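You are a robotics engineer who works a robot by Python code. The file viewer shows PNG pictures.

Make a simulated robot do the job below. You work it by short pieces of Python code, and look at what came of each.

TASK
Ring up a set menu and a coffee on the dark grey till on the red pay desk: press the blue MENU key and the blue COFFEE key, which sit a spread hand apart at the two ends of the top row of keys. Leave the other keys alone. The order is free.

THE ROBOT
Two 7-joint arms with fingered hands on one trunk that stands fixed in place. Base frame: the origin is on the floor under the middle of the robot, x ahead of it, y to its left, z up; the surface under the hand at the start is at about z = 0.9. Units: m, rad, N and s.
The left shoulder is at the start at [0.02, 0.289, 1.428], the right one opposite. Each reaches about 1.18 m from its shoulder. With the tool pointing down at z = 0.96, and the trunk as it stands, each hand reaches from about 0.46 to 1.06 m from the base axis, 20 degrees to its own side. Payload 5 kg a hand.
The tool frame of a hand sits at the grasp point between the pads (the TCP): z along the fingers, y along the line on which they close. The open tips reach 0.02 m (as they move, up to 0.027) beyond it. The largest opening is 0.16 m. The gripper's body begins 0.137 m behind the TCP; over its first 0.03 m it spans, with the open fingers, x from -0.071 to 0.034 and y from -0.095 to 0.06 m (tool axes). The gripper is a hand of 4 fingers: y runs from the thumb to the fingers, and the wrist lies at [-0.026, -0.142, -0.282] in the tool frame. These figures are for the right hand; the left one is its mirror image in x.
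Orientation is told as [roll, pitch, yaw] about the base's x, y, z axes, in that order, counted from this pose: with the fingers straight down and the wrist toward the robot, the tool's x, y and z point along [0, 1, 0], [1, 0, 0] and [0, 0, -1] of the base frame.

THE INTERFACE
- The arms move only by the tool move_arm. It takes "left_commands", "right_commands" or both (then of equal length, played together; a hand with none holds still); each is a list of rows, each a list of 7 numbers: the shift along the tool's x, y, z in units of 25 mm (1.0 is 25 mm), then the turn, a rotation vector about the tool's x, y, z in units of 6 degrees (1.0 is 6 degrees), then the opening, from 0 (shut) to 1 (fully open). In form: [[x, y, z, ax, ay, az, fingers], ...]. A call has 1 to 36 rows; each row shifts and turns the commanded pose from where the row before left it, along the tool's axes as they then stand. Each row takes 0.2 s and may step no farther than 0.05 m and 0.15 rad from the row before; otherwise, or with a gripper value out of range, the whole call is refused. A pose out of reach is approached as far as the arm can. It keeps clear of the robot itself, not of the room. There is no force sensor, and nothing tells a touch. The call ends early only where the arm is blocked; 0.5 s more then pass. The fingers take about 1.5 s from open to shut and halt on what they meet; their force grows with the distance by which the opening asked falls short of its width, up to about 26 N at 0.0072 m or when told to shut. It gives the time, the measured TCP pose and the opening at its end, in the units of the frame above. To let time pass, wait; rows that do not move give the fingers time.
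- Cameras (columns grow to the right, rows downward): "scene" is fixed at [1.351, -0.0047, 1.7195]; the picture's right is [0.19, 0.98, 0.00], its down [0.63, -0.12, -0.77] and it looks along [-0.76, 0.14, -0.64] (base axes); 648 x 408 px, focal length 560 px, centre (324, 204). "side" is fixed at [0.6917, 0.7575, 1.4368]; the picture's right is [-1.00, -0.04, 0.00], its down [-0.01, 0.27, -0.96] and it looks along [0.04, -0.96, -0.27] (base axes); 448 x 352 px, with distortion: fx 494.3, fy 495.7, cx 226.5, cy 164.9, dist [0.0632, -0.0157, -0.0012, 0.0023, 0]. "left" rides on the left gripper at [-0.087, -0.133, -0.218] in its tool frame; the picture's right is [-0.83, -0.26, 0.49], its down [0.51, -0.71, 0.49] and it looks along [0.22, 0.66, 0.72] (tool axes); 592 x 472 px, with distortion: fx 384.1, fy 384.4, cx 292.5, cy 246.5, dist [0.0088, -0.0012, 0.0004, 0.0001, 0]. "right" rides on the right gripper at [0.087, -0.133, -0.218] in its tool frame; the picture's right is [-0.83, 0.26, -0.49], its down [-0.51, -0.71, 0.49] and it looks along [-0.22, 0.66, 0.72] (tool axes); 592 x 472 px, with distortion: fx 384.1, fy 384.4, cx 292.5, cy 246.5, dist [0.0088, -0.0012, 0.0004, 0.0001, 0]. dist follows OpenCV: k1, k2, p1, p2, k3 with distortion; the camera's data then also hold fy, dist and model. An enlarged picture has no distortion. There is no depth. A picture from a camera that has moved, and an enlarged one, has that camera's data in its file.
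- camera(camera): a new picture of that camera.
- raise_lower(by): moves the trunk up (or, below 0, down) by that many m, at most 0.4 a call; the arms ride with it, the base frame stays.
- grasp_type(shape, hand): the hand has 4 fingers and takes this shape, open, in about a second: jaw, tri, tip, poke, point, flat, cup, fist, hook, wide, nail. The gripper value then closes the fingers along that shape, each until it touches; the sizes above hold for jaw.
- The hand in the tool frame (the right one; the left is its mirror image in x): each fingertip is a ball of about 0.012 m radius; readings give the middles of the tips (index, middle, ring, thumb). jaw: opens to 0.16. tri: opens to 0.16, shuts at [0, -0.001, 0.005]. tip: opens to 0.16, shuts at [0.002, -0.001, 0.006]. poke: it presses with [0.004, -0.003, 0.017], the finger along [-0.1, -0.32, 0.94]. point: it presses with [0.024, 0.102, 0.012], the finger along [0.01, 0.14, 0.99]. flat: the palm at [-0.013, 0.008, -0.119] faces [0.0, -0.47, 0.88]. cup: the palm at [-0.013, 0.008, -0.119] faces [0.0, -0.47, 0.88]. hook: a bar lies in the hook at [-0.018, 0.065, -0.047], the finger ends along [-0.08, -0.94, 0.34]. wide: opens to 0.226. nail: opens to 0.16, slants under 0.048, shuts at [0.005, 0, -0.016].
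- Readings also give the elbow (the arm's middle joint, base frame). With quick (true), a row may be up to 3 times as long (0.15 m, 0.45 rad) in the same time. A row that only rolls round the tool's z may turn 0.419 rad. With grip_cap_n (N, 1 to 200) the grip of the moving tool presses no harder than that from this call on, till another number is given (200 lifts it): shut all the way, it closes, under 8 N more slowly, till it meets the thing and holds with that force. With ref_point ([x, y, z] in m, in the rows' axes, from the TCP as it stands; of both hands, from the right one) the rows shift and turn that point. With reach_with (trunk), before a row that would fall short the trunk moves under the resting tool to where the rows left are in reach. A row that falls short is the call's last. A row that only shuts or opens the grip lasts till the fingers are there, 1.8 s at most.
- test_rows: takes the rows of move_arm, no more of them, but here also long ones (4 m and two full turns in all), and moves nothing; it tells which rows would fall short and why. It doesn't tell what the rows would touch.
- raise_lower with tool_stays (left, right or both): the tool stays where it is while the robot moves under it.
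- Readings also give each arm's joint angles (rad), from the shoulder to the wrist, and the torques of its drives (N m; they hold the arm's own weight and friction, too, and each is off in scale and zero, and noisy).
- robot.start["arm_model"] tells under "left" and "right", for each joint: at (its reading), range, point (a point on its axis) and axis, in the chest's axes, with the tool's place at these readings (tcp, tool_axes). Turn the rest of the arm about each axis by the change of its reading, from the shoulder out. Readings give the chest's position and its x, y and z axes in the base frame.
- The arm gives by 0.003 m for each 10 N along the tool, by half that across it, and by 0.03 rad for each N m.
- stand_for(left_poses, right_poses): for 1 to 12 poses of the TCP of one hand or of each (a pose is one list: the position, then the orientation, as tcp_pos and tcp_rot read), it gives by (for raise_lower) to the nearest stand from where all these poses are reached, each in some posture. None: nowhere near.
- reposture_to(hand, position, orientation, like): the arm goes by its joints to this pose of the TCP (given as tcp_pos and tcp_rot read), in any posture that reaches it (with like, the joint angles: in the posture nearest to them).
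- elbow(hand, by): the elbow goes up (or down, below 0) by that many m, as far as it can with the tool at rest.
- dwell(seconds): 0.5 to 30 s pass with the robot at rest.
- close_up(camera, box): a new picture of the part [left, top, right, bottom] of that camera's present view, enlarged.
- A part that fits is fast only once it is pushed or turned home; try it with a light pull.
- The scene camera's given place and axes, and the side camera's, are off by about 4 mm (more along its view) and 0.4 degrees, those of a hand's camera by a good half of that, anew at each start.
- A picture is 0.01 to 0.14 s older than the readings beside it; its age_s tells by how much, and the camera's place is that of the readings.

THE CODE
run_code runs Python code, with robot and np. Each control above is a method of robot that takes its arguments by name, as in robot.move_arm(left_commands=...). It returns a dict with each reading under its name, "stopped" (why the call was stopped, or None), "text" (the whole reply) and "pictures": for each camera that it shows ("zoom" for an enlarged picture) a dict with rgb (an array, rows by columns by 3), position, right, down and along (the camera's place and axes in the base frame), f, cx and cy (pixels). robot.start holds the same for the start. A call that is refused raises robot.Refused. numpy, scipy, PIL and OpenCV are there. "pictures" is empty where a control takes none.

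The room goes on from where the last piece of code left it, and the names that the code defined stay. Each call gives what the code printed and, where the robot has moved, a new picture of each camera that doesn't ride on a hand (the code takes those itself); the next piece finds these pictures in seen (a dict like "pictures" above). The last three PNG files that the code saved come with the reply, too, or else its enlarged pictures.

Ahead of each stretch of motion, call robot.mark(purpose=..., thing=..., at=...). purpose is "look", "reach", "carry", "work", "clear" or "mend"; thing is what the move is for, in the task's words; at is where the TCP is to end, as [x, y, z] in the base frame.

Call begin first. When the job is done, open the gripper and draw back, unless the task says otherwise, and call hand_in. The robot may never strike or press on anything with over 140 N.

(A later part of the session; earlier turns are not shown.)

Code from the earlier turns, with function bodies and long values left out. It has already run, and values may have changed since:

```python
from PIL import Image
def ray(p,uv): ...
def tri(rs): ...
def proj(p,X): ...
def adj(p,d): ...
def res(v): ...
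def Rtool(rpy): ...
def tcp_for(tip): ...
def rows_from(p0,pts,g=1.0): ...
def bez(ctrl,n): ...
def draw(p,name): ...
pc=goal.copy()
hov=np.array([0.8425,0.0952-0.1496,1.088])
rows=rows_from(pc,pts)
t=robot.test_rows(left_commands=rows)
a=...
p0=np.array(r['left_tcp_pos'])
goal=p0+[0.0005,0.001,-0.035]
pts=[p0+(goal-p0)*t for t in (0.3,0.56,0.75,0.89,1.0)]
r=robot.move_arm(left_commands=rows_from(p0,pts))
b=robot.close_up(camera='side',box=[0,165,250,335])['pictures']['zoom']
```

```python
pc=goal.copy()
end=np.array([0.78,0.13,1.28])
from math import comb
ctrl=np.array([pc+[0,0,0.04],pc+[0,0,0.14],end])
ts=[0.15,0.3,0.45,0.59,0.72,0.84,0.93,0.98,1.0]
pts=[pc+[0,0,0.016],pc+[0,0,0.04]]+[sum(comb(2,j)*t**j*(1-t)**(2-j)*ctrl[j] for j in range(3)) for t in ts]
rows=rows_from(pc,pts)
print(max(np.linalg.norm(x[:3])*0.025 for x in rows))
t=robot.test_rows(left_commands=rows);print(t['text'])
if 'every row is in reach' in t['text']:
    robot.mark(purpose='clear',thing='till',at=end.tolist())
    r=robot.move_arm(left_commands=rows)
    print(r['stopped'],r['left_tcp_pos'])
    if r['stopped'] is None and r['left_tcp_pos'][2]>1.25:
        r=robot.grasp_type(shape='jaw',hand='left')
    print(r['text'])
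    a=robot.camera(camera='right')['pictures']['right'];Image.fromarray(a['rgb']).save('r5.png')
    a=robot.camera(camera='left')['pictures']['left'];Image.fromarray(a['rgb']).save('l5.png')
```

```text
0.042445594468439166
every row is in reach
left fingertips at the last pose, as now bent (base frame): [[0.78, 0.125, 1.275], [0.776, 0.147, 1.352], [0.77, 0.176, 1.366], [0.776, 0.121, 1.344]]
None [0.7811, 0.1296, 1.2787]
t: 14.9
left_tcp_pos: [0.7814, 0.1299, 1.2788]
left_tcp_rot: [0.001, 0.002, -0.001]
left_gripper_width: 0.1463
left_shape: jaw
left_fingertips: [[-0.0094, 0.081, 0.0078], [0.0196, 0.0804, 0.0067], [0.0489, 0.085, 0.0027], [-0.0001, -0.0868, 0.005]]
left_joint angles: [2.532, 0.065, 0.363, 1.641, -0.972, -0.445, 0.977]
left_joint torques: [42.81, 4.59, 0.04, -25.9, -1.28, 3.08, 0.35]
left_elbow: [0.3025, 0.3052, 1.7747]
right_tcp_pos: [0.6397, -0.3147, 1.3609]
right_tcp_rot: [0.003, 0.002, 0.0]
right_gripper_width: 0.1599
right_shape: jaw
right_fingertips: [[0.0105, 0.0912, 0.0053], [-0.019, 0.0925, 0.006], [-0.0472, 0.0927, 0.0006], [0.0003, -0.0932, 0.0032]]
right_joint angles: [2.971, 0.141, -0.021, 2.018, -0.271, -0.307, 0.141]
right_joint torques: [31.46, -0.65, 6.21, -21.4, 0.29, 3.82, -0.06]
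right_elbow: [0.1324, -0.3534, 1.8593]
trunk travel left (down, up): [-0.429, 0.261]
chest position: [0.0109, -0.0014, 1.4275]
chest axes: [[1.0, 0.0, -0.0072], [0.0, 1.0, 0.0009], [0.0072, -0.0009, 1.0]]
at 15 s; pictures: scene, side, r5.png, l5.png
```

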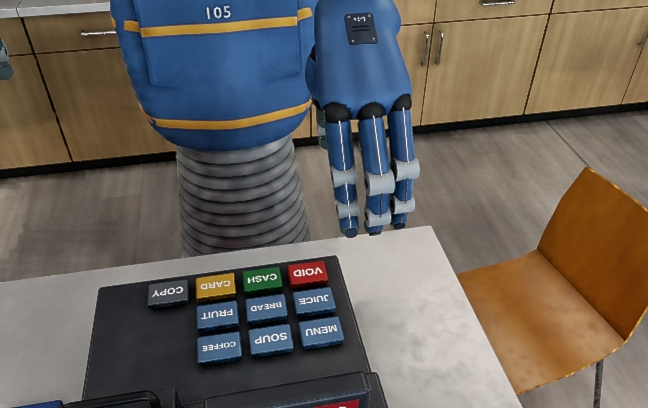

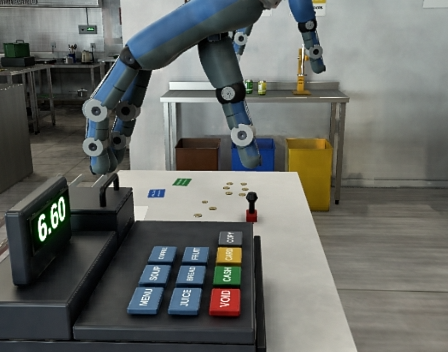

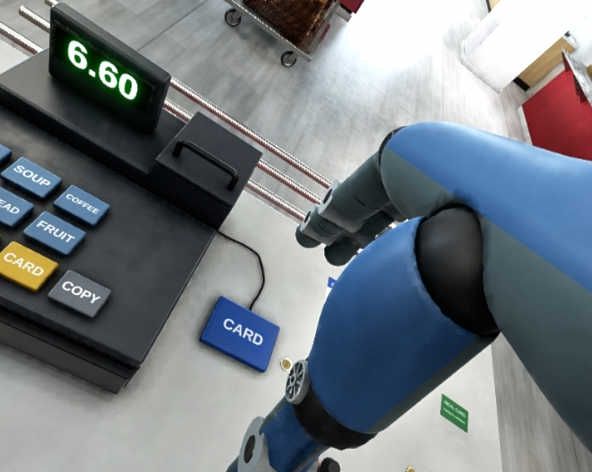

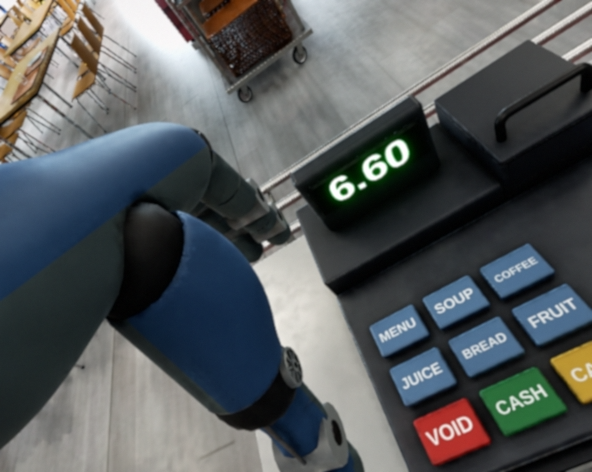

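Request:
hand_in()

```text
Handed in.
```

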